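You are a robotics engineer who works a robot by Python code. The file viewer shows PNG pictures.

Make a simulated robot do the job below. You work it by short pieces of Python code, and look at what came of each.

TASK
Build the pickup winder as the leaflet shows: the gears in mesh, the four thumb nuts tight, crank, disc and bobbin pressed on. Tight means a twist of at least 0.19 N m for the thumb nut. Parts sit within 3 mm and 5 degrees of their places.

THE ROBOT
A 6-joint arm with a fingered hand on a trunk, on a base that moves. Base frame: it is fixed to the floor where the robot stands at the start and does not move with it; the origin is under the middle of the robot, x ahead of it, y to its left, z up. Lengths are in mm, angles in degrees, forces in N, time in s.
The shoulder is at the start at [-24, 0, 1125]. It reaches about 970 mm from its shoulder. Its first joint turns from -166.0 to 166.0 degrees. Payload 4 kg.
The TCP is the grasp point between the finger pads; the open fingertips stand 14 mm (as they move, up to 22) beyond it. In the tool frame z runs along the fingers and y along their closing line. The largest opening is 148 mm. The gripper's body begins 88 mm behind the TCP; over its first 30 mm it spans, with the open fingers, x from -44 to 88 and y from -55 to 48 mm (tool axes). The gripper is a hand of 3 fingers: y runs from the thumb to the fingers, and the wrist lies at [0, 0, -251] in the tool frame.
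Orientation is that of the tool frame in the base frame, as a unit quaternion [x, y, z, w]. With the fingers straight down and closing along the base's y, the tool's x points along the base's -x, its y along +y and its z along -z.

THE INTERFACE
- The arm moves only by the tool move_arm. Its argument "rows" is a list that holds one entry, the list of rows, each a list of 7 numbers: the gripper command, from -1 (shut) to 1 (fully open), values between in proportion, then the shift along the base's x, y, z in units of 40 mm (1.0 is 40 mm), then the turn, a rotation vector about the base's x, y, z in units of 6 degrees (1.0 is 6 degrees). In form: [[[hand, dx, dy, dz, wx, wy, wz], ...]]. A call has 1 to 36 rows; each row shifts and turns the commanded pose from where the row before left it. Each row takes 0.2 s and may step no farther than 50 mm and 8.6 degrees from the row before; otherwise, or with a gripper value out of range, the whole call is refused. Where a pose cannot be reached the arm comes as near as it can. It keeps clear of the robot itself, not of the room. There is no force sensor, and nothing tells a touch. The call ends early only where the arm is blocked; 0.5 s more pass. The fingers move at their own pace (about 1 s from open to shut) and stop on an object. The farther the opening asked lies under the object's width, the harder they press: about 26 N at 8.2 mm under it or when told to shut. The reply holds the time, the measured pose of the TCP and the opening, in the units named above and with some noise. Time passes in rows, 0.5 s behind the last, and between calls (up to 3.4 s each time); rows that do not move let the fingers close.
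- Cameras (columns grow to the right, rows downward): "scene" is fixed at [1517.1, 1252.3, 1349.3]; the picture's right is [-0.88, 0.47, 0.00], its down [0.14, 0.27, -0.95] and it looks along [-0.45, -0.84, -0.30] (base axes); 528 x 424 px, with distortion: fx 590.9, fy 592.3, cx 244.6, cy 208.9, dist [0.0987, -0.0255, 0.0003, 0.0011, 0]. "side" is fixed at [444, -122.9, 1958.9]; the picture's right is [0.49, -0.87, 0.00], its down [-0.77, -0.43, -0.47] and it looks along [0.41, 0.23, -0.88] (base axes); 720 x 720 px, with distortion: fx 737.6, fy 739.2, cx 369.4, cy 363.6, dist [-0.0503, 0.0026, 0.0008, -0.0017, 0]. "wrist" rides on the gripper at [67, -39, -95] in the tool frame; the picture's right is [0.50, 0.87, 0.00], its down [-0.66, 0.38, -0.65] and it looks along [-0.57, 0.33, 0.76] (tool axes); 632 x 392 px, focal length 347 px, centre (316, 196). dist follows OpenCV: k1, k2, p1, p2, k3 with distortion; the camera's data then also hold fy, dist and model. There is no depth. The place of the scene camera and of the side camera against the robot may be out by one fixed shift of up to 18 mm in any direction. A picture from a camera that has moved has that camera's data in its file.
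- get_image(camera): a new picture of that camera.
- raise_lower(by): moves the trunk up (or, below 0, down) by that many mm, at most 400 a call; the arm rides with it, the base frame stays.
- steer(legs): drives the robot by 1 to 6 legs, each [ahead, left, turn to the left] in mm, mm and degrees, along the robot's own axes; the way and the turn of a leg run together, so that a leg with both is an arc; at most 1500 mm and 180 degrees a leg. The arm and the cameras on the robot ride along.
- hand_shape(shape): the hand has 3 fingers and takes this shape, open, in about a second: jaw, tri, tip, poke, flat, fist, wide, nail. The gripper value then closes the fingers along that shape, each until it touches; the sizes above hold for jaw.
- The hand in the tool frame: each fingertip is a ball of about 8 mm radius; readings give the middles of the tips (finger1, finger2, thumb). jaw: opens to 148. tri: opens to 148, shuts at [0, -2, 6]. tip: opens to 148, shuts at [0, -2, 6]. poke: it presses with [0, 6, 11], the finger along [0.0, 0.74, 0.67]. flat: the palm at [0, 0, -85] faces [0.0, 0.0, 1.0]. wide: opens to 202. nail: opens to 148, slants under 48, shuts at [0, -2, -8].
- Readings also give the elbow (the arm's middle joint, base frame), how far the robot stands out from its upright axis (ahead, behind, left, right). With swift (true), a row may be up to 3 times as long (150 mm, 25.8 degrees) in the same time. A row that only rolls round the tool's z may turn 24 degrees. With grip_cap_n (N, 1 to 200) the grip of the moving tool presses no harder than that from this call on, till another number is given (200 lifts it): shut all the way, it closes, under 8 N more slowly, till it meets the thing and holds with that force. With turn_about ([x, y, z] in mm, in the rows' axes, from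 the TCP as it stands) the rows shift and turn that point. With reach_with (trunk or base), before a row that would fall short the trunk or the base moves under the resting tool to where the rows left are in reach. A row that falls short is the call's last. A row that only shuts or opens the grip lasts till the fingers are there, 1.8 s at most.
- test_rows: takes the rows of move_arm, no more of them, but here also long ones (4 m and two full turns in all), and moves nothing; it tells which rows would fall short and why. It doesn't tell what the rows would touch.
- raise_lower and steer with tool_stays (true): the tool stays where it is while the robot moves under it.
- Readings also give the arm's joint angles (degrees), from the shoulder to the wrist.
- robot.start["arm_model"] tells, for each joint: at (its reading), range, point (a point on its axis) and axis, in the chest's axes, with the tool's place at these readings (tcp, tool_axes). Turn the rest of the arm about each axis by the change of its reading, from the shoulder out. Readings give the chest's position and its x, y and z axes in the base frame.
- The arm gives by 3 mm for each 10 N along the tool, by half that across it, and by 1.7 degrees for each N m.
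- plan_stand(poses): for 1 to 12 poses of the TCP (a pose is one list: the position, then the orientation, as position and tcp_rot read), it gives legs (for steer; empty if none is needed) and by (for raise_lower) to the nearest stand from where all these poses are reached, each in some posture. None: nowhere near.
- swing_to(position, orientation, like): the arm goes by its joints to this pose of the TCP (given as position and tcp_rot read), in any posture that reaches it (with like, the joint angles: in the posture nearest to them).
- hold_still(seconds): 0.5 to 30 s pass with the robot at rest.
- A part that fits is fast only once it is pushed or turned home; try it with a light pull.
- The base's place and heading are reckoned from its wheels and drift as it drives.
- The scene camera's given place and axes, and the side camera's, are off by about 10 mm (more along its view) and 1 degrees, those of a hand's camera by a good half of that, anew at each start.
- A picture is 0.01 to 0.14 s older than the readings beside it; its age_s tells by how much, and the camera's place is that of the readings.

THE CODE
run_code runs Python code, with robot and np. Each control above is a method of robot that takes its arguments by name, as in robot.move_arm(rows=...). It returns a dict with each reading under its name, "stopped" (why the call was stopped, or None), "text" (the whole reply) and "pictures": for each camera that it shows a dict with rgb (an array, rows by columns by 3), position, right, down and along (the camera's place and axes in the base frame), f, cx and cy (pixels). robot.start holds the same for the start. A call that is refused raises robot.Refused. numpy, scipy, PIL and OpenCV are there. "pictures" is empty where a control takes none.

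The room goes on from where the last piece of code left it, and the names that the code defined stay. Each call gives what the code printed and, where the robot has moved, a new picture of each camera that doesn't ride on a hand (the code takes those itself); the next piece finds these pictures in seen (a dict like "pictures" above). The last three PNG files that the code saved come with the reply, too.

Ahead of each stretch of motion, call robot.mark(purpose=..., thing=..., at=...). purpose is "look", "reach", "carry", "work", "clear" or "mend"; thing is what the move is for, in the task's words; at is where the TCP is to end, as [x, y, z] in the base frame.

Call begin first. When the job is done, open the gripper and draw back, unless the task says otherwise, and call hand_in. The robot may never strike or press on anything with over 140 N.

Request:
begin()

```text
The code runs in /workdir/runs/start0.
time_s: 0.0
position: [300.6, -286.1, 1060.3]
tcp_rot: [0.0, 1.0, 0.0, 0.0]
width: 147.9
shape: jaw
fingertips: [[70.8, 41.1, 5.9], [-70.0, 41.7, 5.8], [0.2, -82.7, 6.2]]
joint angles: [43.9, 8.4, 0.0, 111.1, 6.4, 55.1, -137.4]
elbow: [89.0, -64.7, 1477.4]
trunk travel left (down, up): [-275.0, 42.0]
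robot x, y, heading: [-1.9, 1.1, -0.1]
stands out: [382.0, 278.0, 352.0, 376.0]
chest position: [-53.8, 0.6, 1129.5]
chest axes: [[0.9912, 0.0, -0.1322], [0.0, 1.0, 0.0], [0.1322, 0.0, 0.9912]]
at 0 s; pictures: scene, side
```

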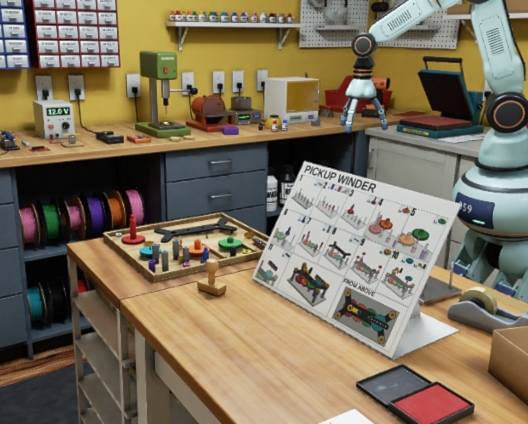

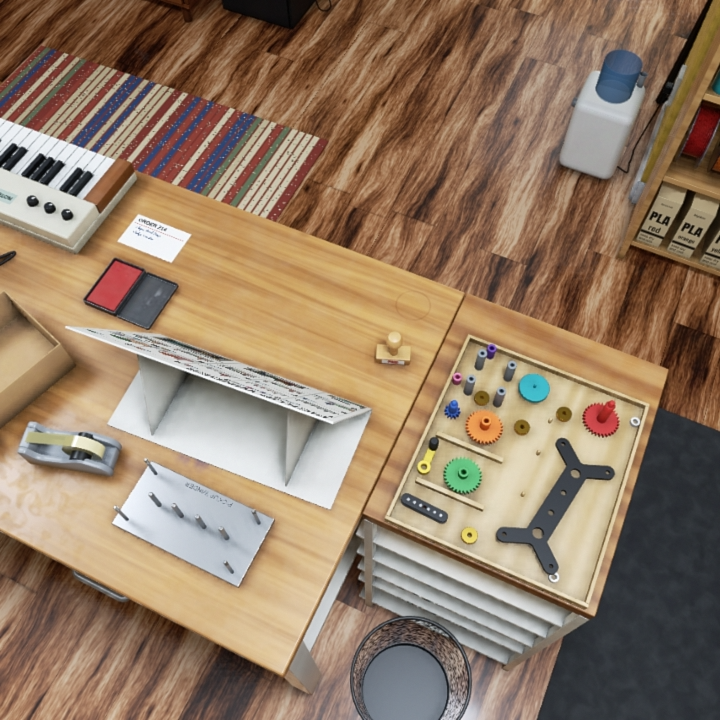

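```python
from PIL import Image
import cv2, json
print(robot.start.keys())
print({k:v for k,v in robot.start.items() if k not in('pictures','text')})
P=robot.start['pictures']
for k,p in P.items(): print(k,{a:b for a,b in p.items() if a!='rgb'})
def up(img,box,s,name):
    im=Image.fromarray(img).crop(box); im=im.resize((im.width*s,im.height*s),Image.LANCZOS); im.save(name)
up(P['scene']['rgb'],(240,150,470,370),5,'a.png')
up(P['side']['rgb'],(380,320,670,620),4,'b.png')
r=robot.get_image(camera='wrist')
print(r.keys())
Image.fromarray(r['pictures']['wrist']['rgb']).save('c.png')
print({a:b for a,b in r['pictures']['wrist'].items() if a!='rgb'})
```

```text
dict_keys(['stopped', 'text', 'time_s', 'position', 'tcp_rot', 'width', 'shape', 'fingertips', 'joint angles', 'elbow', 'trunk travel left (down, up)', 'robot x, y, heading', 'stands out', 'chest position', 'chest axes', 'pictures', 'arm_model'])
{'stopped': None, 'time_s': 0.0, 'position': [300.6, -286.1, 1060.3], 'tcp_rot': [0.0, 1.0, 0.0, 0.0], 'width': 147.9, 'shape': 'jaw', 'fingertips': [[70.8, 41.1, 5.9], [-70.0, 41.7, 5.8], [0.2, -82.7, 6.2]], 'joint angles': [43.9, 8.4, 0.0, 111.1, 6.4, 55.1, -137.4], 'elbow': [89.0, -64.7, 1477.4], 'trunk travel left (down, up)': [-275.0, 42.0], 'robot x, y, heading': [-1.9, 1.1, -0.1], 'stands out': [382.0, 278.0, 352.0, 376.0], 'chest position': [-53.8, 0.6, 1129.5], 'chest axes': [[0.9912, 0.0, -0.1322], [0.0, 1.0, 0.0], [0.1322, 0.0, 0.9912]], 'arm_model': {'at': [43.91, 8.4, 0.0, 111.13, 6.43, 55.13, -137.36], 'range': [[-164.0, 164.0], [-84.0, 118.0], [0.0, 0.0], [2.0, 147.0], [-164.0, 164.0], [-115.0, 115.0], [-172.0, 172.0]], 'point': [[30.0, 0.0, -167.5], [30.0, 0.0, 0.0], [41.8, -11.4, 111.1], [96.5, -64.0, 364.8], [179.3, -143.8, 343.4], [326.6, -285.6, 227.5], [335.9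, -285.6, 158.2]], 'axis': [[0.0, 0.0, -1.0], [0.6936, 0.7204, 0.0], [0.0, 0.0, 0.0], [0.6936, 0.7204, 0.0], [0.6268, -0.6034, -0.493], [0.729, 0.6775, 0.0975], [0.1325, 0.0001, -0.9912]], 'slides': [False, False, False, False, False, False, False], 'tcp': [359.8, -285.6, -20.9], 'tool_axes': [[-0.9912, -0.0001, -0.1325], [-0.0001, 1.0, 0.0], [0.1325, 0.0001, -0.9912]]}}
scene {'position': array([1517.1, 1252.3, 1349.3]), 'right': array([-0.8823,  0.4707,  0.    ]), 'down': array([ 0.1429,  0.2679, -0.9528]), 'along': array([-0.4485, -0.8406, -0.3037]), 'f': 590.9, 'cx': 244.6, 'cy': 208.9, 'fy': 592.3, 'dist': array([ 0.0987, -0.0255,  0.0003,  0.0011,  0.    ]), 'model': 'radial', 'age_s': 0.052}
wrist {'position': array([ 232.6, -324.6, 1154.6]), 'right': array([-5.008e-01,  8.656e-01,  5.000e-04]), 'down': array([0.6554, 0.3789, 0.6534]), 'along': array([ 0.5654,  0.3275, -0.757 ]), 'f': 346.7, 'cx': 316.0, 'cy': 196.0, 'age_s': 0.024}
side {'position': array([ 444. , -122.9, 1958.9]), 'right': array([ 0.4879, -0.8729,  0.    ]), 'down': array([-0.7706, -0.4307, -0.4698]), 'along': array([ 0.4101,  0.2292, -0.8828]), 'f': 737.6, 'cx': 369.4, 'cy': 363.6, 'fy': 739.2, 'dist': array([-0.0503,  0.0026,  0.0008, -0.0017,  0.    ]), 'model': 'radial', 'age_s': 0.063}
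dict_keys(['stopped', 'text', 'taken', 'pictures'])
{'position': array([ 232.6, -324.6, 1154.6]), 'right': array([-5.008e-01,  8.656e-01,  5.000e-04]), 'down': array([0.6554, 0.3789, 0.6534]), 'along': array([ 0.5654,  0.3275, -0.757 ]), 'f': 346.7, 'cx': 316.0, 'cy': 196.0, 'age_s': 0.024}
at 0 s; pictures: a.png, b.png, c.png
```

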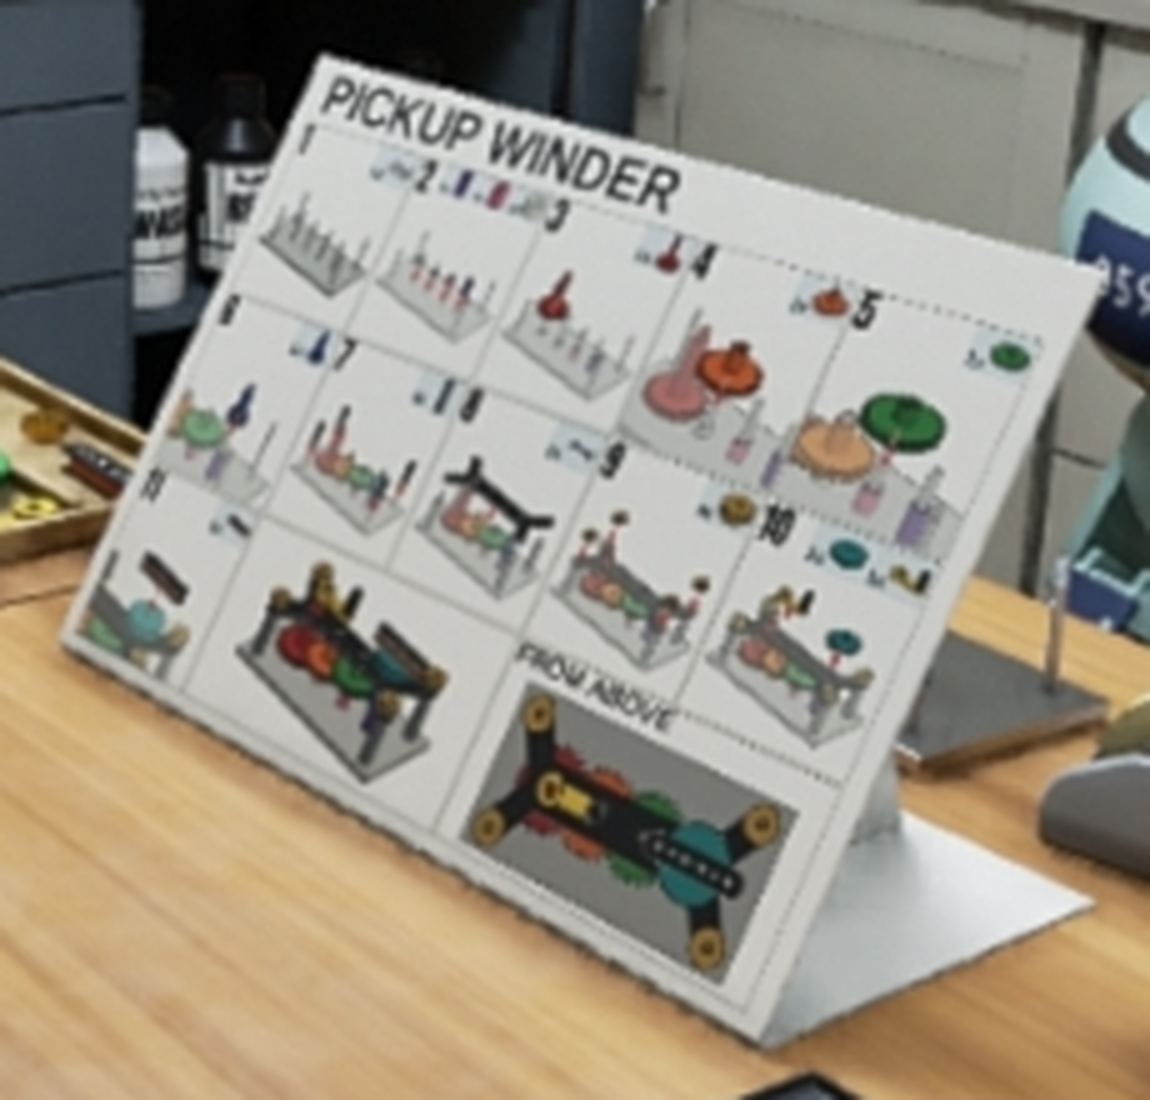

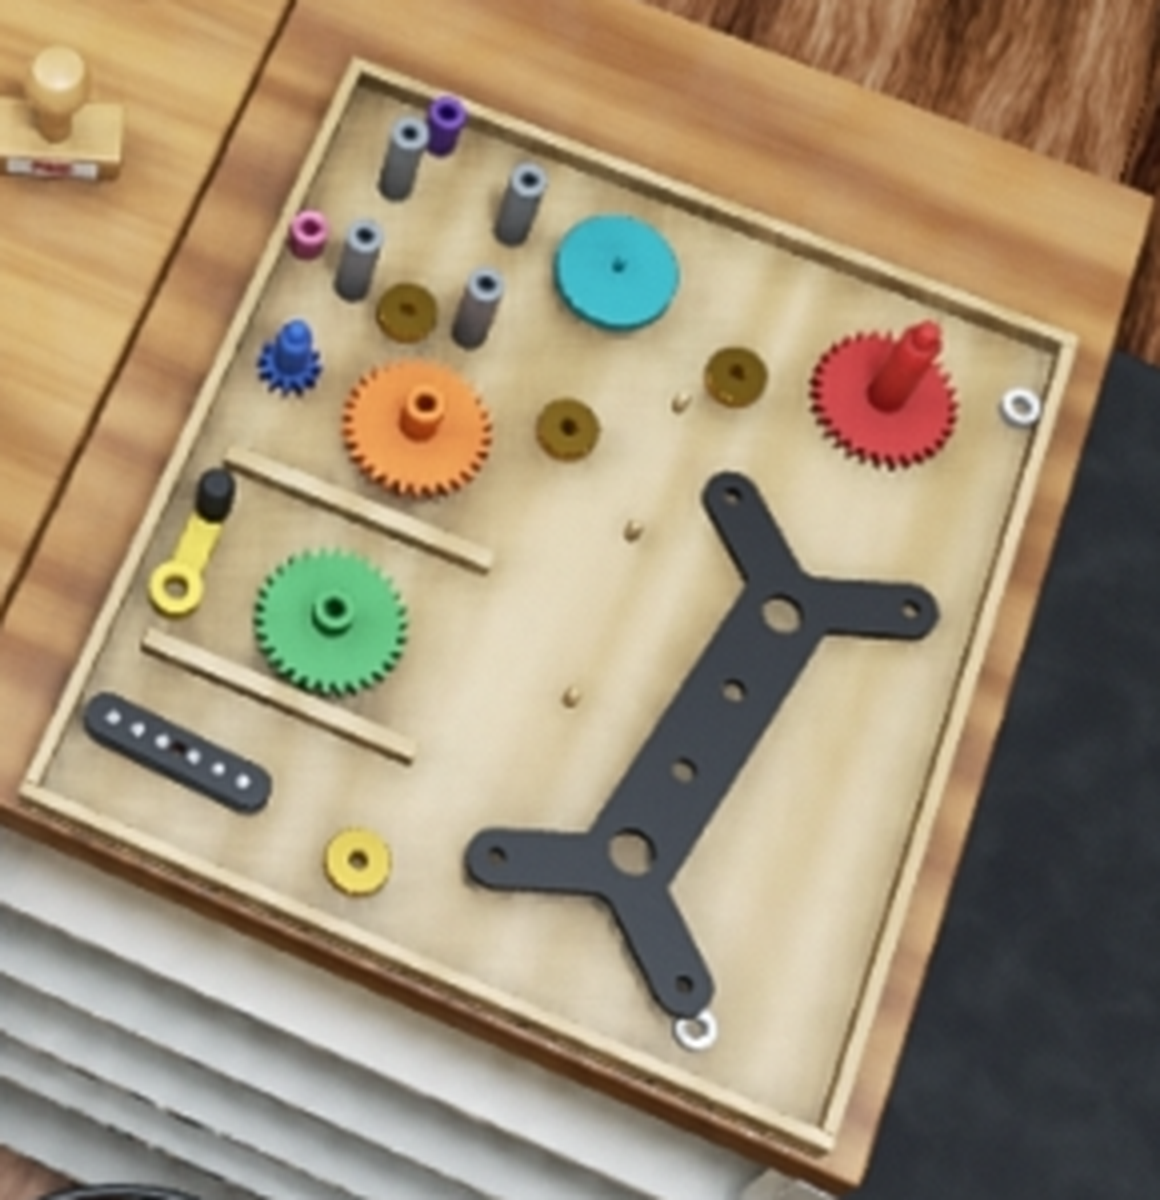

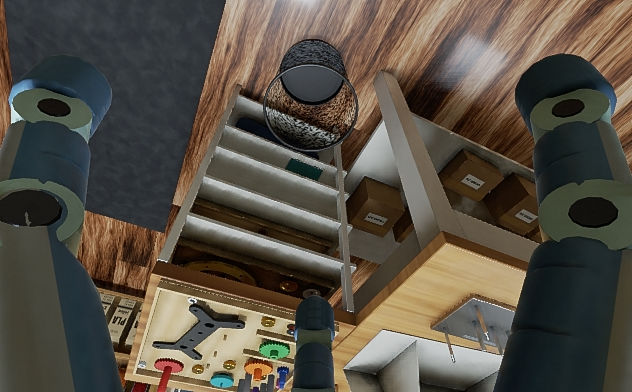

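```python
def grab(cam,n=1):
    acc=None
    for i in range(n):
        p=robot.get_image(camera=cam)['pictures'][cam]
        a=p['rgb'].astype(np.float32); acc=a if acc is None else acc+a
    p=dict(p); p['f32']=acc/n; p['rgb']=np.clip(acc/n+.5,0,255).astype(np.uint8); return p
SC=grab('scene',16); SD=grab('side',12)
print(SC['f32'].shape, np.abs(SC['f32']-P['scene']['rgb']).mean())
src=np.float32([[240+322/5,150+54/5],[240+1103/5,150+266/5],[240+765/5,150+1043/5],[240+60/5,150+643/5]])-0.5
W,H=1600,1200
M=cv2.getPerspectiveTransform(src,np.float32([[0,0],[W,0],[W,H],[0,H]]))
w=cv2.warpPerspective(SC['f32'],M,(W,H),flags=cv2.INTER_LANCZOS4)
b=cv2.GaussianBlur(w,(0,0),7)
w2=np.clip(w+0.9*(w-b),0,255).astype(np.uint8)
Image.fromarray(w2).save('a.png')
up(SD['rgb'],(90,440,300,610),6,'b.png')
up(SC['rgb'],(90,200,290,300),7,'c.png')
```

```text
(424, 528, 3) 0.63079536
at 0 s; pictures: a.png, b.png, c.png
```

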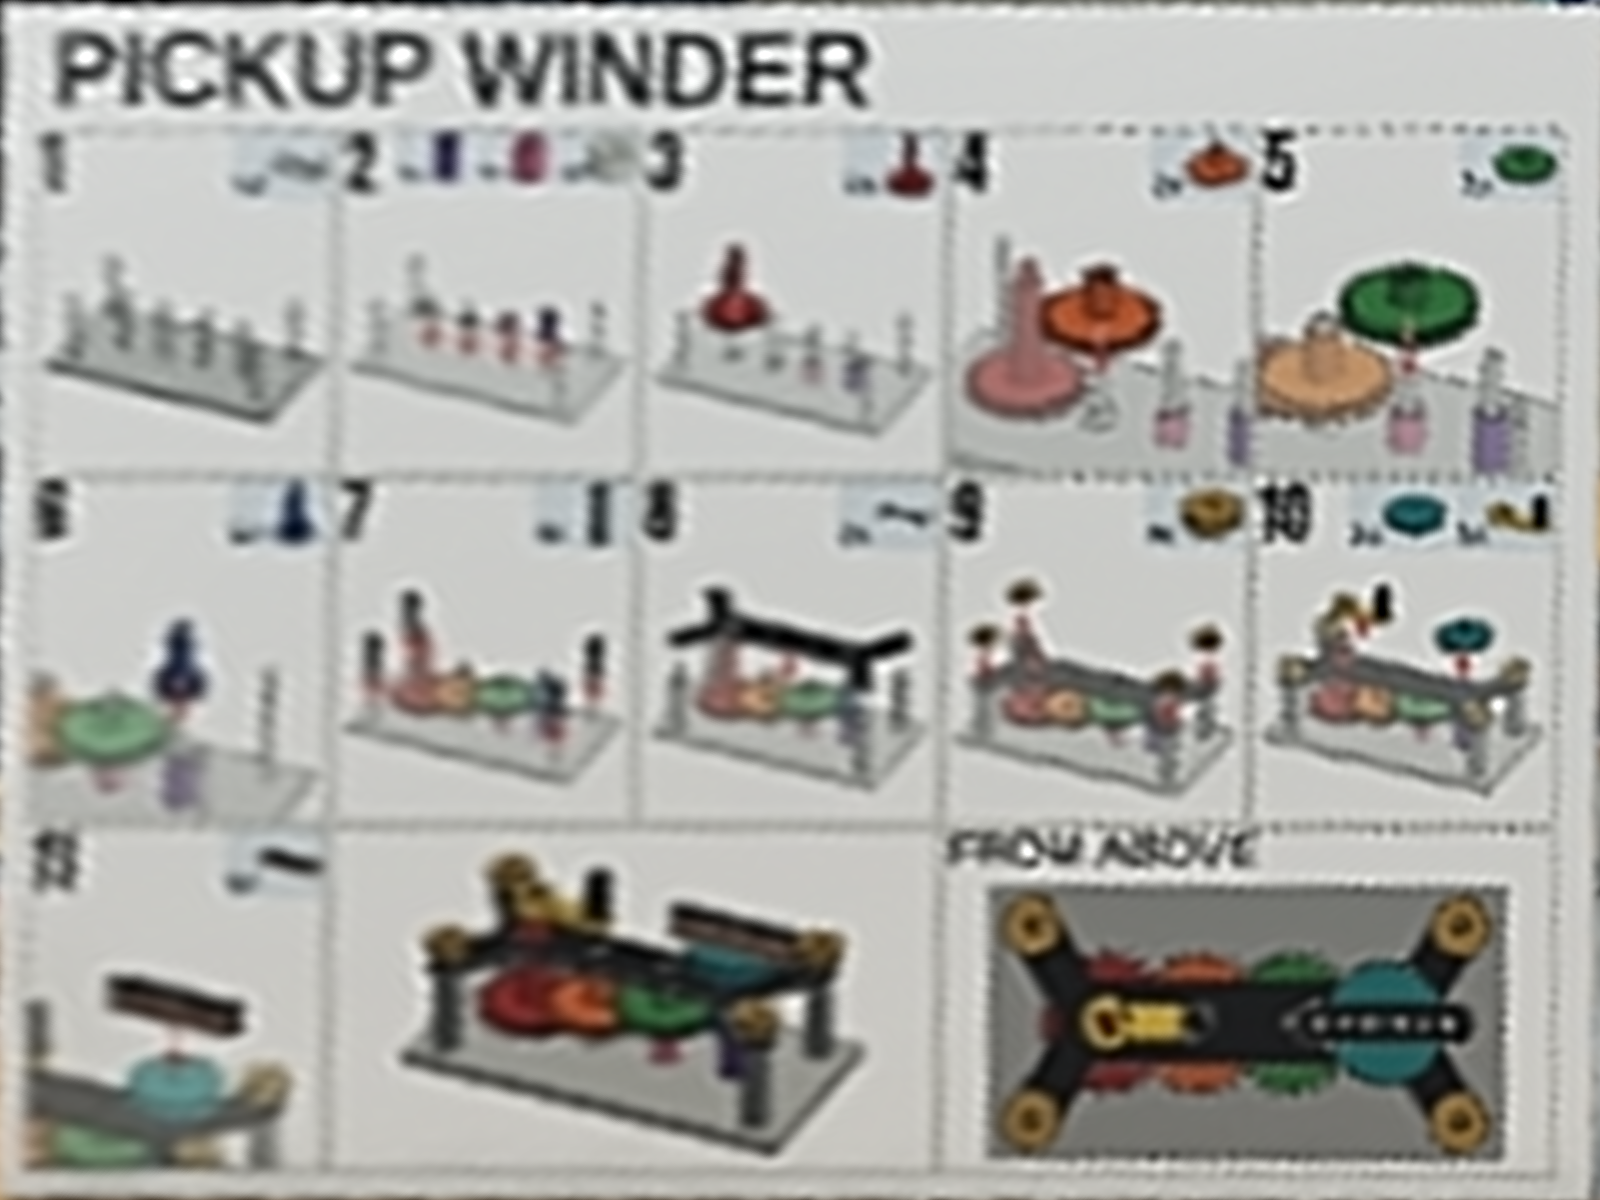

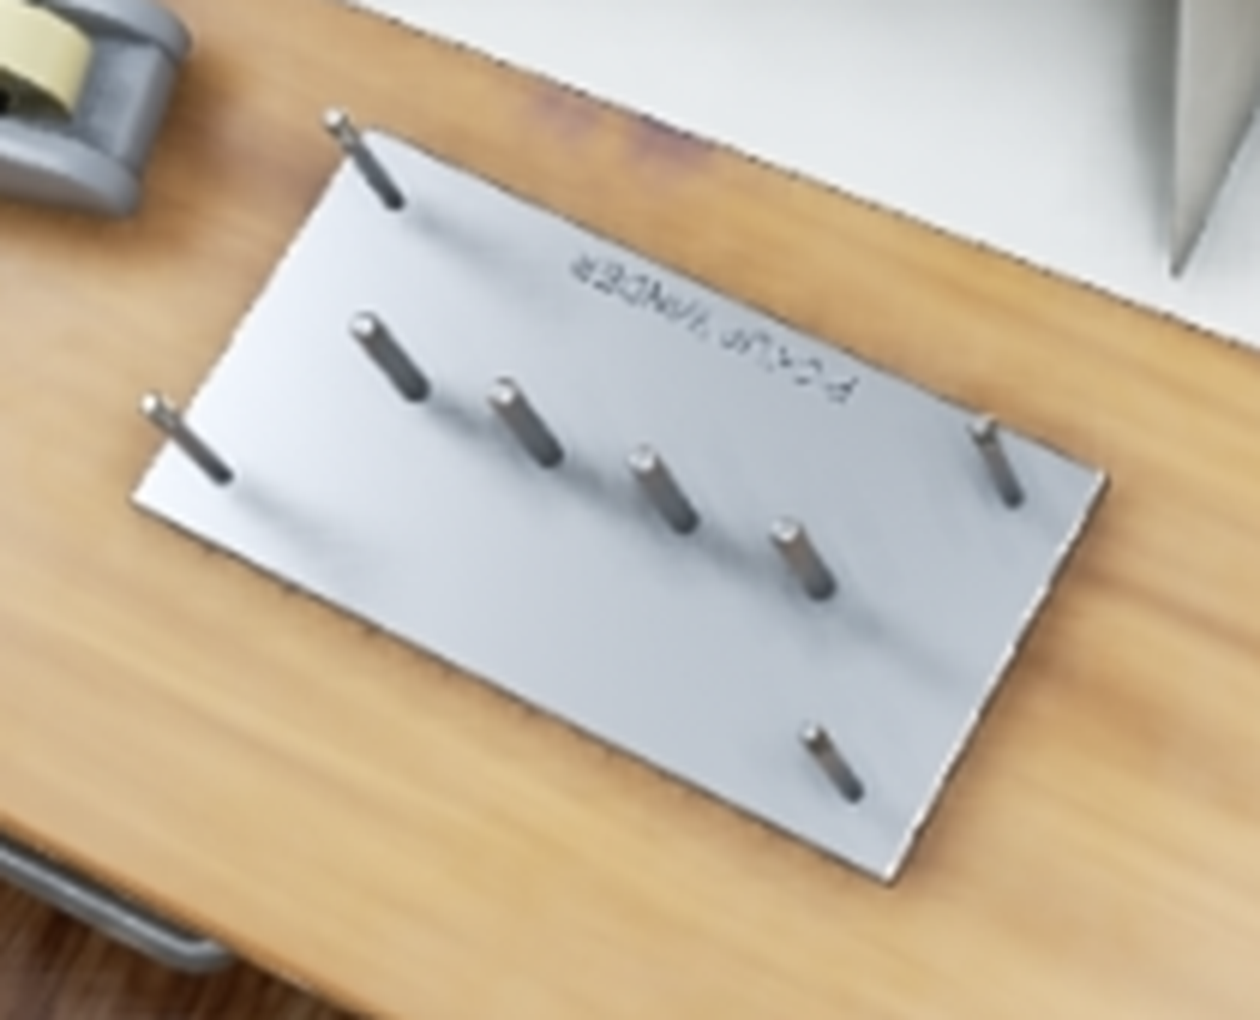

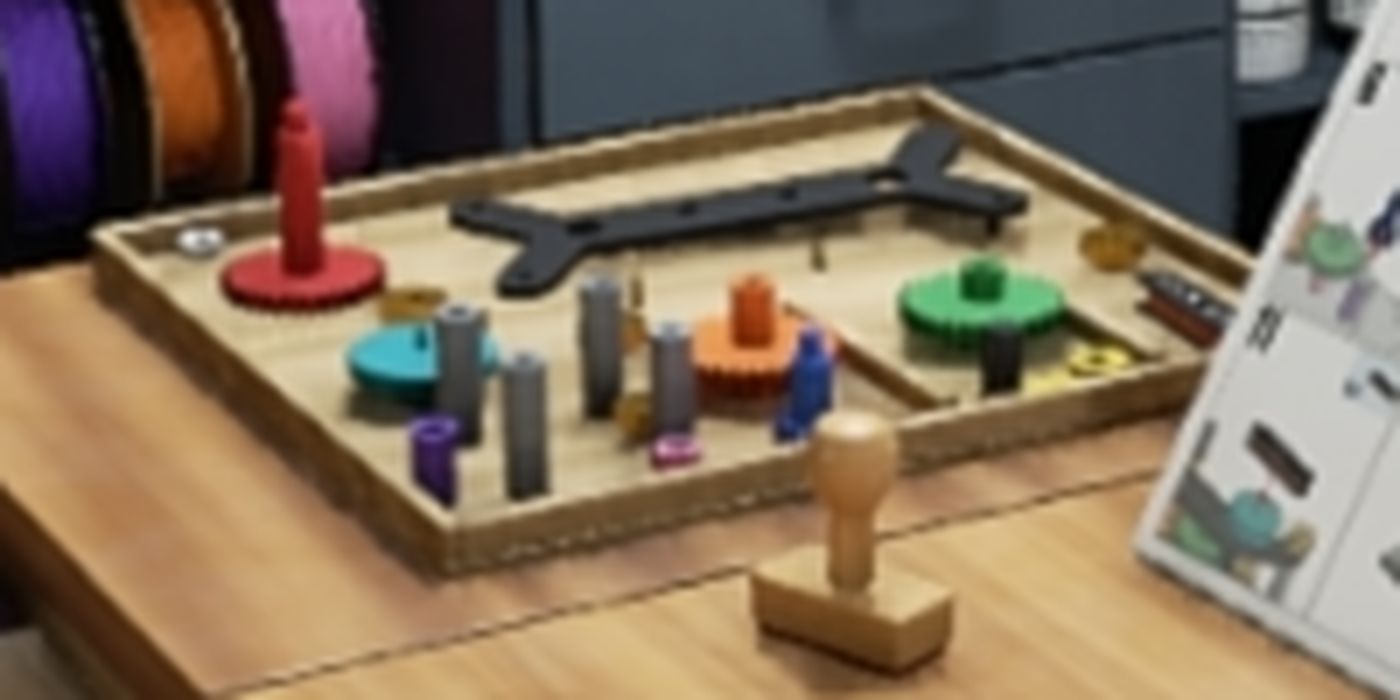

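```python
from scipy.spatial.transform import Rotation as Rot
from scipy.optimize import least_squares
np.set_printoptions(precision=2,suppress=True,linewidth=160)
def KD(p):
    K=np.array([[p['f'],0,p['cx']],[0,p.get('fy',p['f']),p['cy']],[0,0,1.]]); D=np.array(p.get('dist',np.zeros(5)),float); return K,D
def Rc(p): return np.array([p['right'],p['down'],p['along']],float)
def ray(p,uv):
    K,D=KD(p); n=cv2.undistortPoints(np.array([[uv]],float),K,D)[0,0]
    d=Rc(p).T@np.array([n[0],n[1],1.]); return np.array(p['position'],float),d/np.linalg.norm(d)
def proj(p,X):
    K,D=KD(p); X=np.atleast_2d(np.array(X,float)); c=(X-np.array(p['position']))@Rc(p).T
    uv,_=cv2.projectPoints(c,np.zeros(3),np.zeros(3),K,D); return uv[:,0,:].squeeze()
def onz(p,uv,z):
    o,d=ray(p,uv); return o+d*(z-o[2])/d[2]
def tri(obs):
    A=np.zeros((3,3));b=np.zeros(3);rs=[ray(p,uv) for p,uv in obs]
    for o,d in rs:
        m=np.eye(3)-np.outer(d,d);A+=m;b+=m@o
    X=np.linalg.solve(A,b); return X,[round(float(np.linalg.norm(np.cross(X-o,d))),1) for o,d in rs]
sd=lambda x,y:(380+x/4-.5,320+y/4-.5)
sc=lambda x,y:(90+x/7-.5,200+y/7-.5)
sp=lambda x,y:(90+x/6-.5,440+y/6-.5)
pairs={'traycorner far L':((357,62),(450,520)),'tray far R':((1073,340),(97,235)),'tray near R':((828,1143),(920,90)),
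'red top':((927,331),(296,103)),'purple top':((447,112),(435,425)),'post a':((410,133),(525,358)),'post b':((527,179),(461,312)),'post c':((365,235),(672,328)),'post d':((485,283),(600,281)),
'pink':((309,227),(676,447)),'blue':((297,330),(813,331)),'orange':((425,402),(752,283)),'green':((335,607),(984,263)),'wash1':((1020,405),(201,237)),'teal pin':((619,263),(424,328)),'crank knob':((216,487),(1002,328)),'crank ring':((175,586),(1098,357)),'nut y':((358,860),(1114,235)),'nut3':((736,372),(413,296)),'bridge hole':((783,613),(586,228)),'bridge hole2':((632,851),(888,178)),'stamp':((58,72),(855,430))}
for k,(a,b) in pairs.items(): print(k,*tri([(SD,sd(*a)),(SC,sc(*b))]))
W0=robot.get_image(camera='wrist')['pictures']['wrist']
up(W0['rgb'],(420,280,540,380),8,'a.png')
up(W0['rgb'],(120,270,330,392),6,'b.png')
up(SC['rgb'],(400,240,528,340),8,'c.png')
```

```text
traycorner far L [1117.48   51.2   798.24] [5.4, 5.4]
tray far R [1143.78 -282.5   796.  ] [7.2, 7.2]
tray near R [ 774.69 -312.53  789.8 ] [9.3, 9.3]
red top [1080.36 -218.98  858.46] [6.8, 6.8]
purple top [1105.37    3.12  811.87] [5.9, 5.9]
post a [1075.49   10.7   833.03] [6.0, 6.0]
post b [1079.33  -43.01  832.46] [6.7, 6.7]
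post c [1020.96    6.82  832.41] [6.4, 6.4]
post d [1025.46  -47.8   832.35] [6.2, 6.2]
pink [1030.54   33.41  799.6 ] [5.4, 5.4]
blue [970.83  13.6  824.06] [6.2, 6.2]
orange [967.82 -47.6  821.36] [6.8, 6.8]
green [871.88 -52.81 810.27] [7.3, 7.3]
wash1 [1105.68 -272.99  791.46] [7.1, 7.1]
teal pin [1075.53  -93.67  808.2 ] [6.1, 6.1]
crank knob [896.23  12.93 810.83] [5.8, 5.8]
crank ring [856.06  10.34 791.17] [6.1, 6.1]
nut y [ 788.01 -106.02  789.76] [7.6, 7.6]
nut3 [1058.15 -158.44  795.9 ] [6.6, 6.6]
bridge hole [ 967.53 -217.07  789.15] [8.1, 8.1]
bridge hole2 [ 842.42 -200.68  794.14] [8.3, 8.3]
stamp [1019.96  155.51  848.59] [5.7, 5.7]
at 0 s; pictures: a.png, b.png, c.png
```

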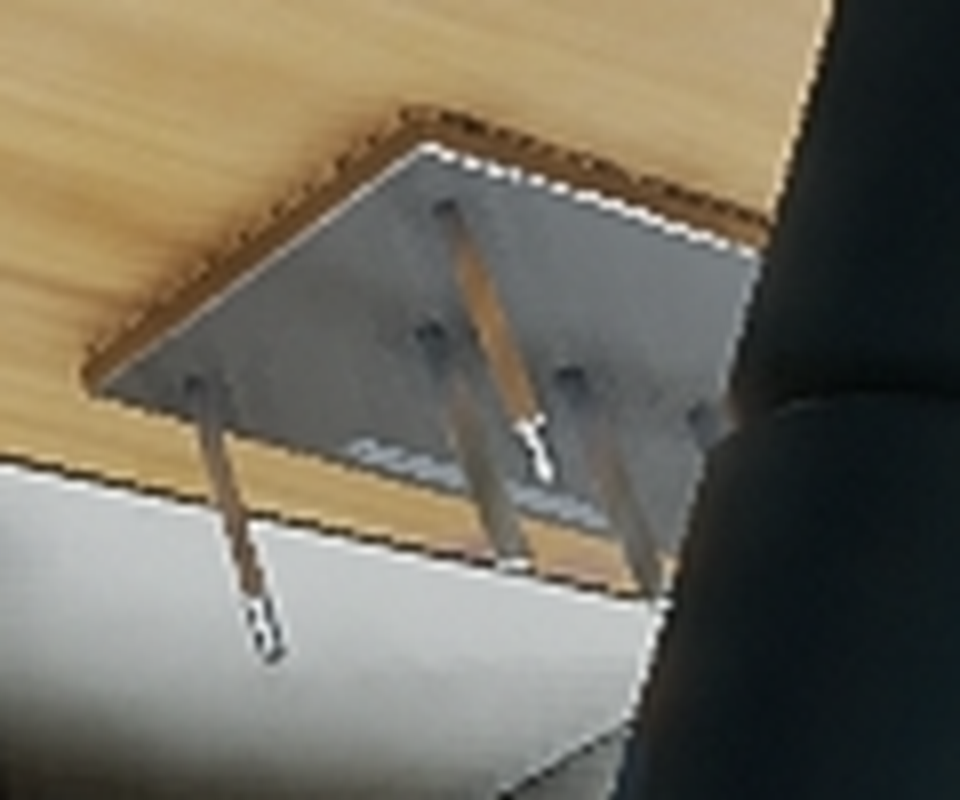

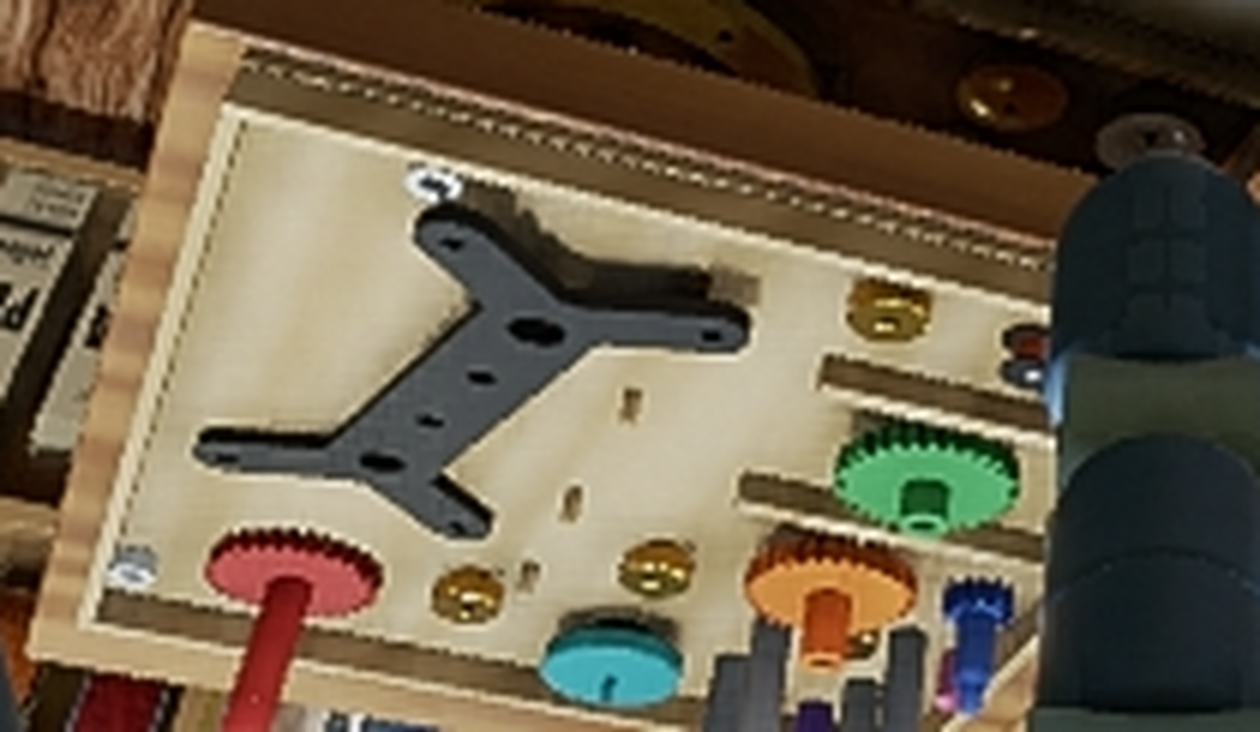

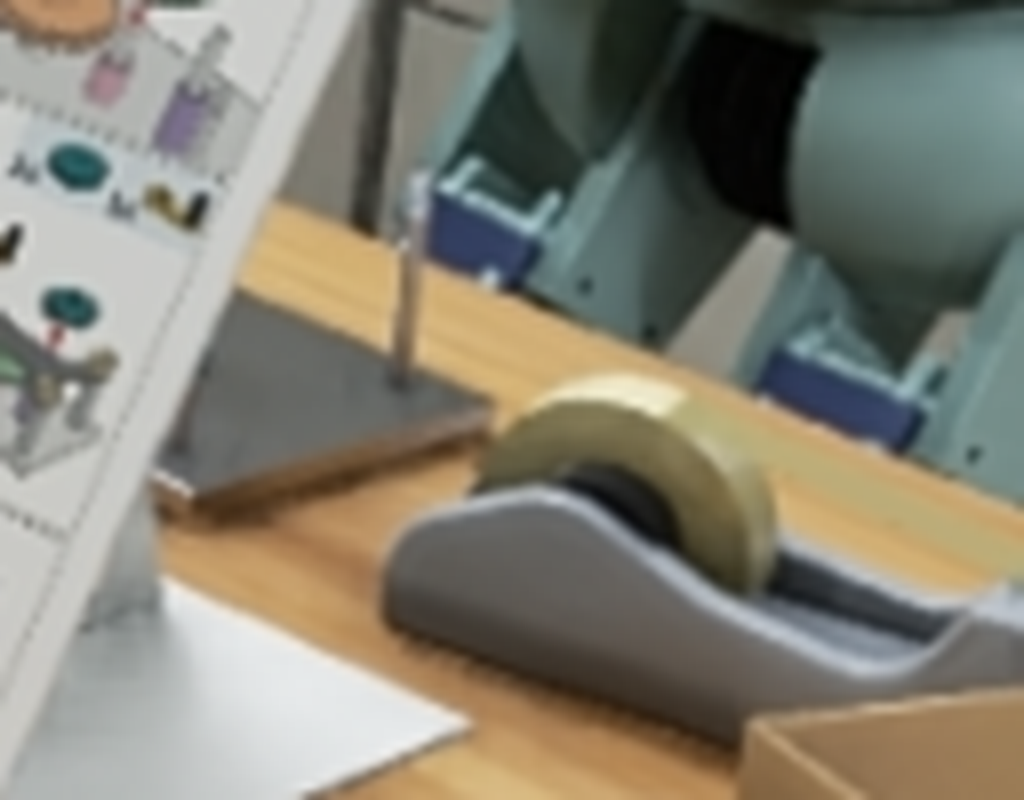

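```python
wa=lambda x,y:(420+x/8-.5,280+y/8-.5)
wb=lambda x,y:(120+x/6-.5,270+y/6-.5)
sc2=lambda x,y:(400+x/8-.5,240+y/8-.5)
print('corner nr',*tri([(SD,sp(890,880)),(W0,wa(428,147))]))
print('corner fr',*tri([(SD,sp(1106,473)),(W0,wa(100,390))]))
print('stud nr top',*tri([(SD,sp(812,735)),(W0,wa(547,478))]))
print('stud fr top',*tri([(SD,sp(983,428)),(W0,wa(273,657))]))
print('axle r top',*tri([(SD,sp(786,530)),(W0,wa(513,563))]))
print('corner nl',*tri([(SD,sp(132,497)),(SC,sc2(490,403))]))
print('corner fl',*tri([(SD,sp(372,130)),(SC,sc2(192,492))]))
print('stud nl top',*tri([(SD,sp(151,403)),(SC,sc2(421,175))]))
for k,a,b in [('green',(335,607),(923,520)),('orange',(425,402),(822,660)),('nuty',(358,860),(886,322)),('wash2',(696,1028),(434,186)),('hole',(632,851),(537,330)),('hole',(783,613),(382,461)),('tray nr',(828,1143),(232,108))]:
    print(k,*tri([(SD,sd(*a)),(W0,wb(*b))]))
z=780
for k,uv in dict(s_fl=(397,203),s_nl=(225,475),s_fr=(1013,500),s_nr=(855,793),a1=(415,390),a2=(550,458),a3=(685,523),a4=(820,590),c1=(372,130),c2=(132,497),c3=(1106,473),c4=(890,880)).items(): print(k,onz(SD,sp(*uv),z))
for k,uv in dict(tab_nr=(285,677),tab_nl=(0,528),tab_fr=(465,293),cart_nl=(363,517),cart_nr=(594,616),cart_fr=(668,370),leafbase1=(107,424),leafbase2=(331,509),tape1=(122,447),tape2=(110,475),drawer=(100,595)).items(): print(k,onz(SD,uv,770))
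print('bin',onz(SD,(410,675),280),onz(SD,(410,616),280),onz(SD,(352,675),280))
print('leaf top L',*tri([(SD,(371,409)),(SC,(240+322/5,150+54/5))]))
print('leaf top R',*tri([(SD,(66,326)),(SC,(240+1103/5,150+266/5))]))
print('leaf bottom', onz(SC,(240+60/5,150+643/5),770),onz(SC,(240+765/5,150+1043/5),770))
```

```text
corner nr [542.75 159.66 825.2 ] [0.4, 0.4]
corner fr [656.48 170.24 823.76] [2.3, 2.3]
stud nr top [557.25 179.83 885.74] [0.1, 0.1]
stud fr top [640.19 185.38 888.24] [0.6, 0.6]
axle r top [596.48 216.44 878.23] [0.3, 0.3]
corner nl [529.21 410.59 776.97] [1.7, 1.7]
corner fl [645.83 417.17 779.36] [3.0, 3.0]
stud nl top [546.36 393.36 841.44] [2.3, 2.3]
green [864.36 -57.18 845.81] [1.5, 1.5]
orange [957.01 -51.25 856.72] [1.9, 1.9]
nuty [ 782.01 -109.65  830.58] [1.0, 1.0]
wash2 [ 787.41 -249.26  825.47] [2.2, 2.2]
hole [ 836.01 -200.58  832.45] [1.8, 1.8]
hole [ 958.28 -215.53  825.15] [2.5, 2.5]
tray nr [ 770.88 -308.46  829.64] [2.6, 2.6]
s_fl [633.84 395.36 780.  ]
s_nl [547.64 389.48 780.  ]
s_fr [647.75 197.96 780.  ]
s_nr [561.28 191.25 780.  ]
a1 [592.65 358.42 780.  ]
a2 [595.4  314.66 780.  ]
a3 [598.75 272.06 780.  ]
a4 [601.57 229.77 780.  ]
c1 [647.85 414.67 780.  ]
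c2 [530.14 407.93 780.  ]
c3 [666.43 179.98 780.  ]
c4 [547.06 170.65 780.  ]
tab_nr [470.87  36.76 770.  ]
tab_nl [431.11 568.34 770.  ]
tab_fr [1220.53   99.93  770.  ]
cart_nl [741.95  55.59 770.  ]
cart_nr [ 779.15 -337.44  770.  ]
cart_fr [1252.46 -299.33  770.  ]
leafbase1 [666.57 529.88 770.  ]
leafbase2 [727.9  108.48 770.  ]
tape1 [645.24 479.75 770.  ]
tape2 [594.65 466.03 770.  ]
drawer [428.78 355.27 770.  ]
bin [ 614.62 -126.78  280.  ] [721.64 -70.1  280.  ] [554.8  -19.27 280.  ]
leaf top L [ 780.4    98.28 1040.68] [34.8, 34.8]
leaf top R [ 707.75  538.16 1036.92] [3.6, 3.6]
leaf bottom [900.07 132.81 770.  ] [841.46 549.39 770.  ]
at 0 s; pictures: none, as the robot has not moved
```

```python
q=[0,1,0,0]
def show(r): print(r['text'] if 'text' in r else r)
for pose in ([600,290,830],[640,395,830],[800,-100,800],[950,-200,800],[1105,3,800],[1106,-273,800]):
    r=robot.plan_stand(poses=[pose+q]); print(pose,{k:v for k,v in r.items() if k not in ('pictures',)})
r=robot.plan_stand(poses=[[640,395,830]+q,[550,390,830]+q,[560,190,830]+q,[1105,3,800]+q,[1106,-273,800]+q,[790,-250,800]+q]); show(r)
p0=np.array(robot.start['position'])
for pose in ([600,290,830],[800,-100,800],[950,-200,800],[1105,3,800]):
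    d=(np.array(pose)-p0)/40
    r=robot.test_rows(rows=[[[1,*d.tolist(),0,0,0]]]); print(pose,r['text'])
print('leg',onz(SD,(305,692),0),onz(W0,(385,72),0))
print('bin bottom',onz(SD,(405,682),0),onz(W0,(311,68),0))
print('bin top',*tri([(SD,(410,675)),(W0,(310,107))]))
print('cart legs',onz(W0,(238,87),0),onz(SD,(508,668),0),onz(SD,(368,603),0))
```

```text
[600, 290, 830] {'stopped': None, 'text': 'legs: [[150.0, 0.0, 0.0]]\nby: 0.0', 'legs': [[150.0, 0.0, 0.0]], 'by': 0.0}
[640, 395, 830] {'stopped': None, 'text': 'legs: [[150.0, 150.0, 0.0]]\nby: 0.0', 'legs': [[150.0, 150.0, 0.0]], 'by': 0.0}
[800, -100, 800] {'stopped': None, 'text': 'legs: [[225.0, -75.0, 0.0]]\nby: 0.0', 'legs': [[225.0, -75.0, 0.0]], 'by': 0.0}
[950, -200, 800] {'stopped': None, 'text': 'legs: [[375.0, -450.0, 0.0], [0.0, 0.0, -90.0]]\nby: -100.0', 'legs': [[375.0, -450.0, 0.0], [0.0, 0.0, -90.0]], 'by': -100.0}
[1105, 3, 800] {'stopped': None, 'text': 'legs: None\nby: None', 'legs': None, 'by': None}
[1106, -273, 800] {'stopped': None, 'text': 'legs: None\nby: None', 'legs': None, 'by': None}
legs: None
by: None
[600, 290, 830] every row is in reach
fingertips at the last pose, as now bent (base frame): [[528.0, 332.0, 825.0], [670.0, 332.0, 825.0], [599.0, 209.0, 825.0]]
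[800, -100, 800] would fall short: row 1 (row 1: the arm is stretched; short by 134.0 mm and 0.0 degrees; no clear posture reaches the last pose from here; it does with the base 200.0 mm ahead and 0.0 to the left; with reach_with the robot looks for a place from which the rows are in reach)
fingertips at the last pose, as now bent (base frame): [[728.0, -58.0, 795.0], [870.0, -58.0, 795.0], [799.0, -181.0, 795.0]]
[950, -200, 800] would fall short: row 1 (row 1: the arm is stretched; short by 315.0 mm and 0.0 degrees; no clear posture reaches the last pose from here; it does with the base 450.0 mm ahead and 0.0 to the left; with reach_with the robot looks for a place from which the rows are in reach)
fingertips at the last pose, as now bent (base frame): [[878.0, -158.0, 795.0], [1020.0, -158.0, 795.0], [949.0, -281.0, 795.0]]
[1105, 3, 800] would fall short: row 1 (row 1: the arm is stretched; short by 469.0 mm and 0.0 degrees; no clear posture reaches the last pose from here; it does with the base 600.0 mm ahead and 0.0 to the left; with reach_with the robot looks for a place from which the rows are in reach)
fingertips at the last pose, as now bent (base frame): [[1033.0, 45.0, 795.0], [1175.0, 45.0, 795.0], [1104.0, -78.0, 795.0]]
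leg [483.08  79.08   0.  ] [502.22  99.96   0.  ]
bin bottom [ 622.79 -124.22    0.  ] [ 615.04 -122.04    0.  ]
bin top [ 612.36 -125.24  291.76] [1.8, 1.8]
cart legs [ 798.8  -308.24    0.  ] [ 775.36 -333.67    0.  ] [743.91  48.44   0.  ]
at 0 s; pictures: scene, side
```

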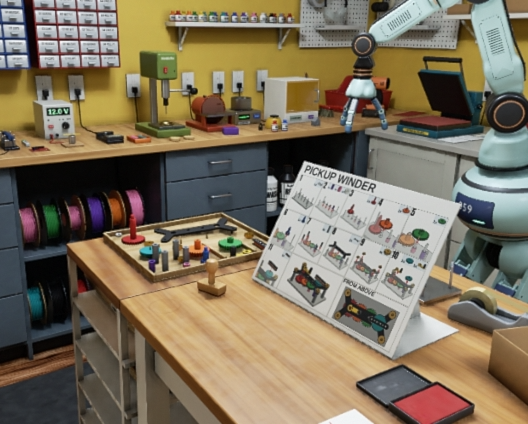

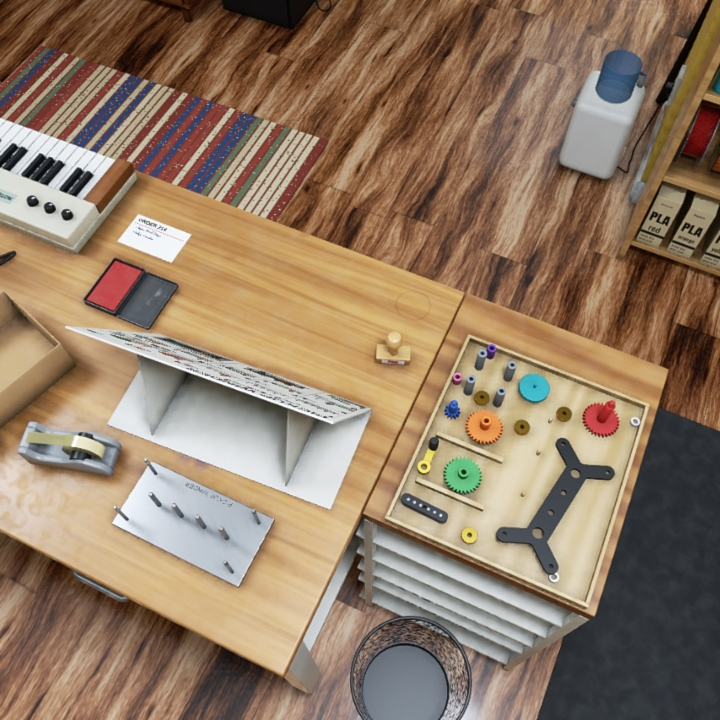

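```python
import time
def ps(poses):
    t=time.time(); r=robot.plan_stand(poses=[list(map(float,p))+([] if len(p)>3 else q) for p in poses]); return r['legs'],r['by'],round(time.time()-t,1)
plate=[[634,395,850],[548,390,850]]
for k,v in dict(nut=[788,-106,800],green=[872,-53,810],bridge=[905,-209,800],orange=[968,-48,820],blue=[971,14,820],postd=[1025,-48,820],nut3=[1058,-158,800],red=[1080,-219,850]).items():
    print(k,ps([v]),ps([v]+plate))
m=robot.start['arm_model']
pt=np.array(m['point']); print(np.linalg.norm(pt[3]-pt[1]),np.linalg.norm(pt[5]-pt[3]),np.linalg.norm(np.array(m['tcp'])-pt[5]))
```

```text
nut ([[225.0, -75.0, 0.0]], 0.0, 0.5) ([[225.0, -75.0, 0.0]], 0.0, 0.3)
green ([[225.0, -75.0, 0.0]], 0.0, 0.4) ([[225.0, -75.0, 0.0]], 0.0, 0.3)
bridge ([[300.0, -375.0, 0.0]], 0.0, 0.4) ([[225.0, -75.0, 0.0], [0.0, 0.0, 90.0]], -100.0, 0.3)
orange (None, None, 0.4) (None, None, 0.3)
blue (None, None, 0.3) (None, None, 0.3)
postd (None, None, 0.4) (None, None, 0.3)
nut3 (None, None, 0.4) (None, None, 0.4)
red (None, None, 0.3) (None, None, 0.3)
376.2941535554333 347.71232362399815 250.60885858245317
at 0 s; pictures: scene, side
```

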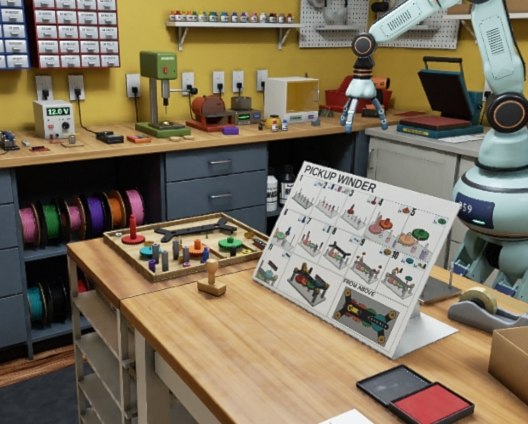

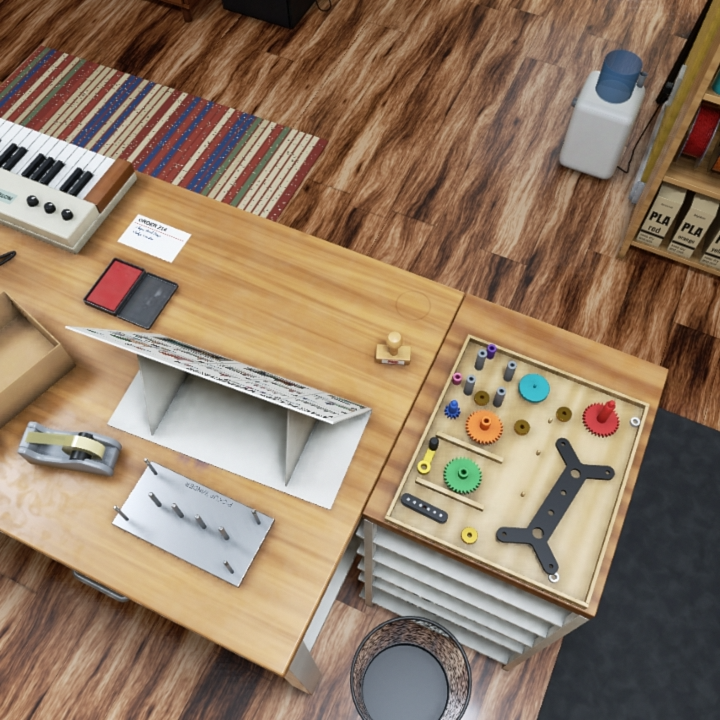

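```python
def tr(pose,rv=(0,0,0)):
    d=(np.array(pose,float)-p0)/40
    return robot.test_rows(rows=[[[1,*d.tolist(),*[x/6 for x in rv]]]])['text'].split('\nfingertips')[0]
for x in (660,680,700,720,750,780): print(x,tr([x,0,810]))
for y in (690,710,730): print('y',y,tr([-24,-y,810]))
for z in (850,900,950,1000): print('z',z,tr([670,0,z]))
```

```text
660 every row is in reach
680 every row is in reach
700 every row is in reach
720 would fall short: row 1 (row 1: the arm is stretched; short by 28.0 mm and 0.0 degrees; no clear posture reaches the last pose from here; it does with the base 100.0 mm ahead and 0.0 to the left; it does with the tool turned by [21.0, -21.0, 0.0] degrees about the base axes; with reach_with the robot looks for a place from which the rows are in reach)
750 would fall short: row 1 (row 1: the arm is stretched; short by 65.0 mm and 0.0 degrees; no clear posture reaches the last pose from here; it does with the base 200.0 mm ahead and 0.0 to the left; it does with the tool turned by [0.0, -30.0, 0.0] degrees about the base axes; with reach_with the robot looks for a place from which the rows are in reach)
780 would fall short: row 1 (row 1: the arm is stretched; short by 102.0 mm and 0.0 degrees; no clear posture reaches the last pose from here; it does with the base 200.0 mm ahead and 0.0 to the left; with reach_with the robot looks for a place from which the rows are in reach)
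y 690 would fall short: row 1 (row 1: joint 6 at its end (1 is at the shoulder); short by 218.0 mm and 1.0 degrees; no clear posture reaches the last pose from here; it does with the base 0.0 mm ahead and -100.0 to the left; it does with the tool turned by [-15.0, 0.0, 0.0] degrees about the base axes; with reach_with the robot looks for a place from which the rows are in reach)
y 710 would fall short: row 1 (row 1: joint 6 at its end (1 is at the shoulder); short by 223.0 mm and 1.0 degrees; the last pose is in reach with the trunk moved by -200.0 mm; with reach_with the robot looks for a place from which the rows are in reach)
y 730 would fall short: row 1 (row 1: joint 6 at its end (1 is at the shoulder); short by 223.0 mm and 2.0 degrees; no clear posture reaches the last pose from here; it does with the base 71.0 mm ahead and -71.0 to the left; it does with the tool turned by [-15.0, 0.0, 0.0] degrees about the base axes; with reach_with the robot looks for a place from which the rows are in reach)
z 850 every row is in reach
z 900 every row is in reach
z 950 every row is in reach
z 1000 every row is in reach
at 0 s; pictures: scene, side
```

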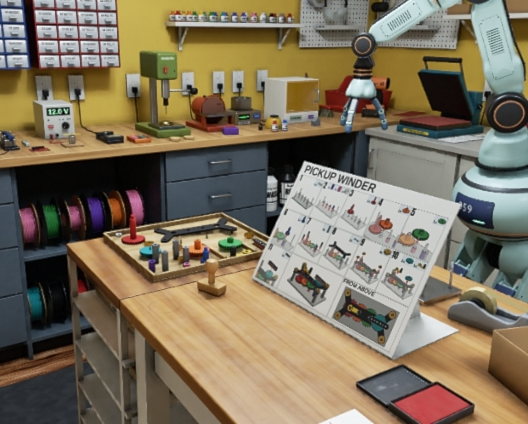

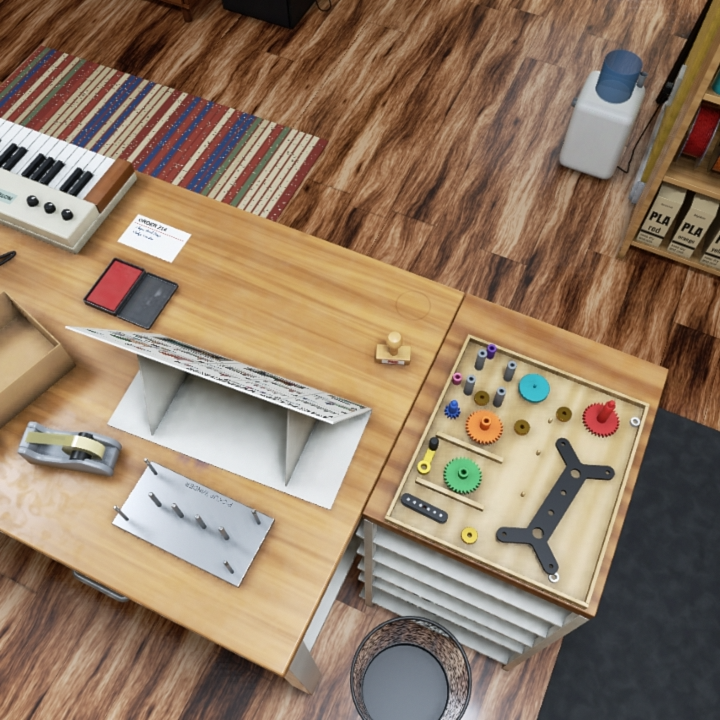

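```python
for k,uv in dict(bench_floor1=(0,362),bench_floor2=(70,345)).items(): print(k,onz(SC,uv,0))
for z in (850,900):
  for k,uv in dict(bench_top1=(0,170),bench_top2=(365,128),cab1=(366,132),cab2=(470,152)).items(): print(z,k,onz(SC,uv,z))
for k,uv in dict(rug1=(657,408),rug2=(537,720),corner=(720,720),shelf=(620,255),shelf2=(720,290)).items(): print(k,onz(SD,uv,0))
for uv in [(0,0),(100,0),(225,0),(316,0),(450,0),(632,0),(0,200),(90,212)]: print(uv,onz(W0,uv,0))
up(SC['rgb'],(330,0,528,300),4,'a.png')
up(SD['rgb'],(260,520,620,720),4,'b.png')
```

```text
bench_floor1 [ 1382.87 -1134.01     0.  ]
bench_floor2 [ 1105.83 -1128.27     0.  ]
850 bench_top1 [1315.28 -913.92  850.  ]
850 bench_top2 [-334.53 -986.42  850.  ]
850 cab1 [-270.62 -900.16  850.  ]
850 cab2 [-338.71 -359.53  850.  ]
900 bench_top1 [1335.49 -697.    900.  ]
900 bench_top2 [-149.1  -762.23  900.  ]
900 cab1 [ -91.6  -684.61  900.  ]
900 cab2 [-152.87 -198.12  900.  ]
rug1 [1638.44 -425.14    0.  ]
rug2 [ 701.1  -445.32    0.  ]
corner [ 914.35 -842.59    0.  ]
shelf [2110.18 -137.89    0.  ]
shelf2 [2140.62 -470.79    0.  ]
(0, 0) [  899.98 -1016.9      0.  ]
(100, 0) [ 752.04 -761.14    0.  ]
(225, 0) [ 567.06 -441.34    0.  ]
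(316, 0) [ 432.36 -208.47    0.  ]
(450, 0) [233.96 134.55   0.  ]
(632, 0) [-35.63 600.62   0.  ]
(0, 200) [ 1817.53 -1028.34     0.  ]
(90, 212) [1696.7  -672.75    0.  ]
at 0 s; pictures: a.png, b.png
```

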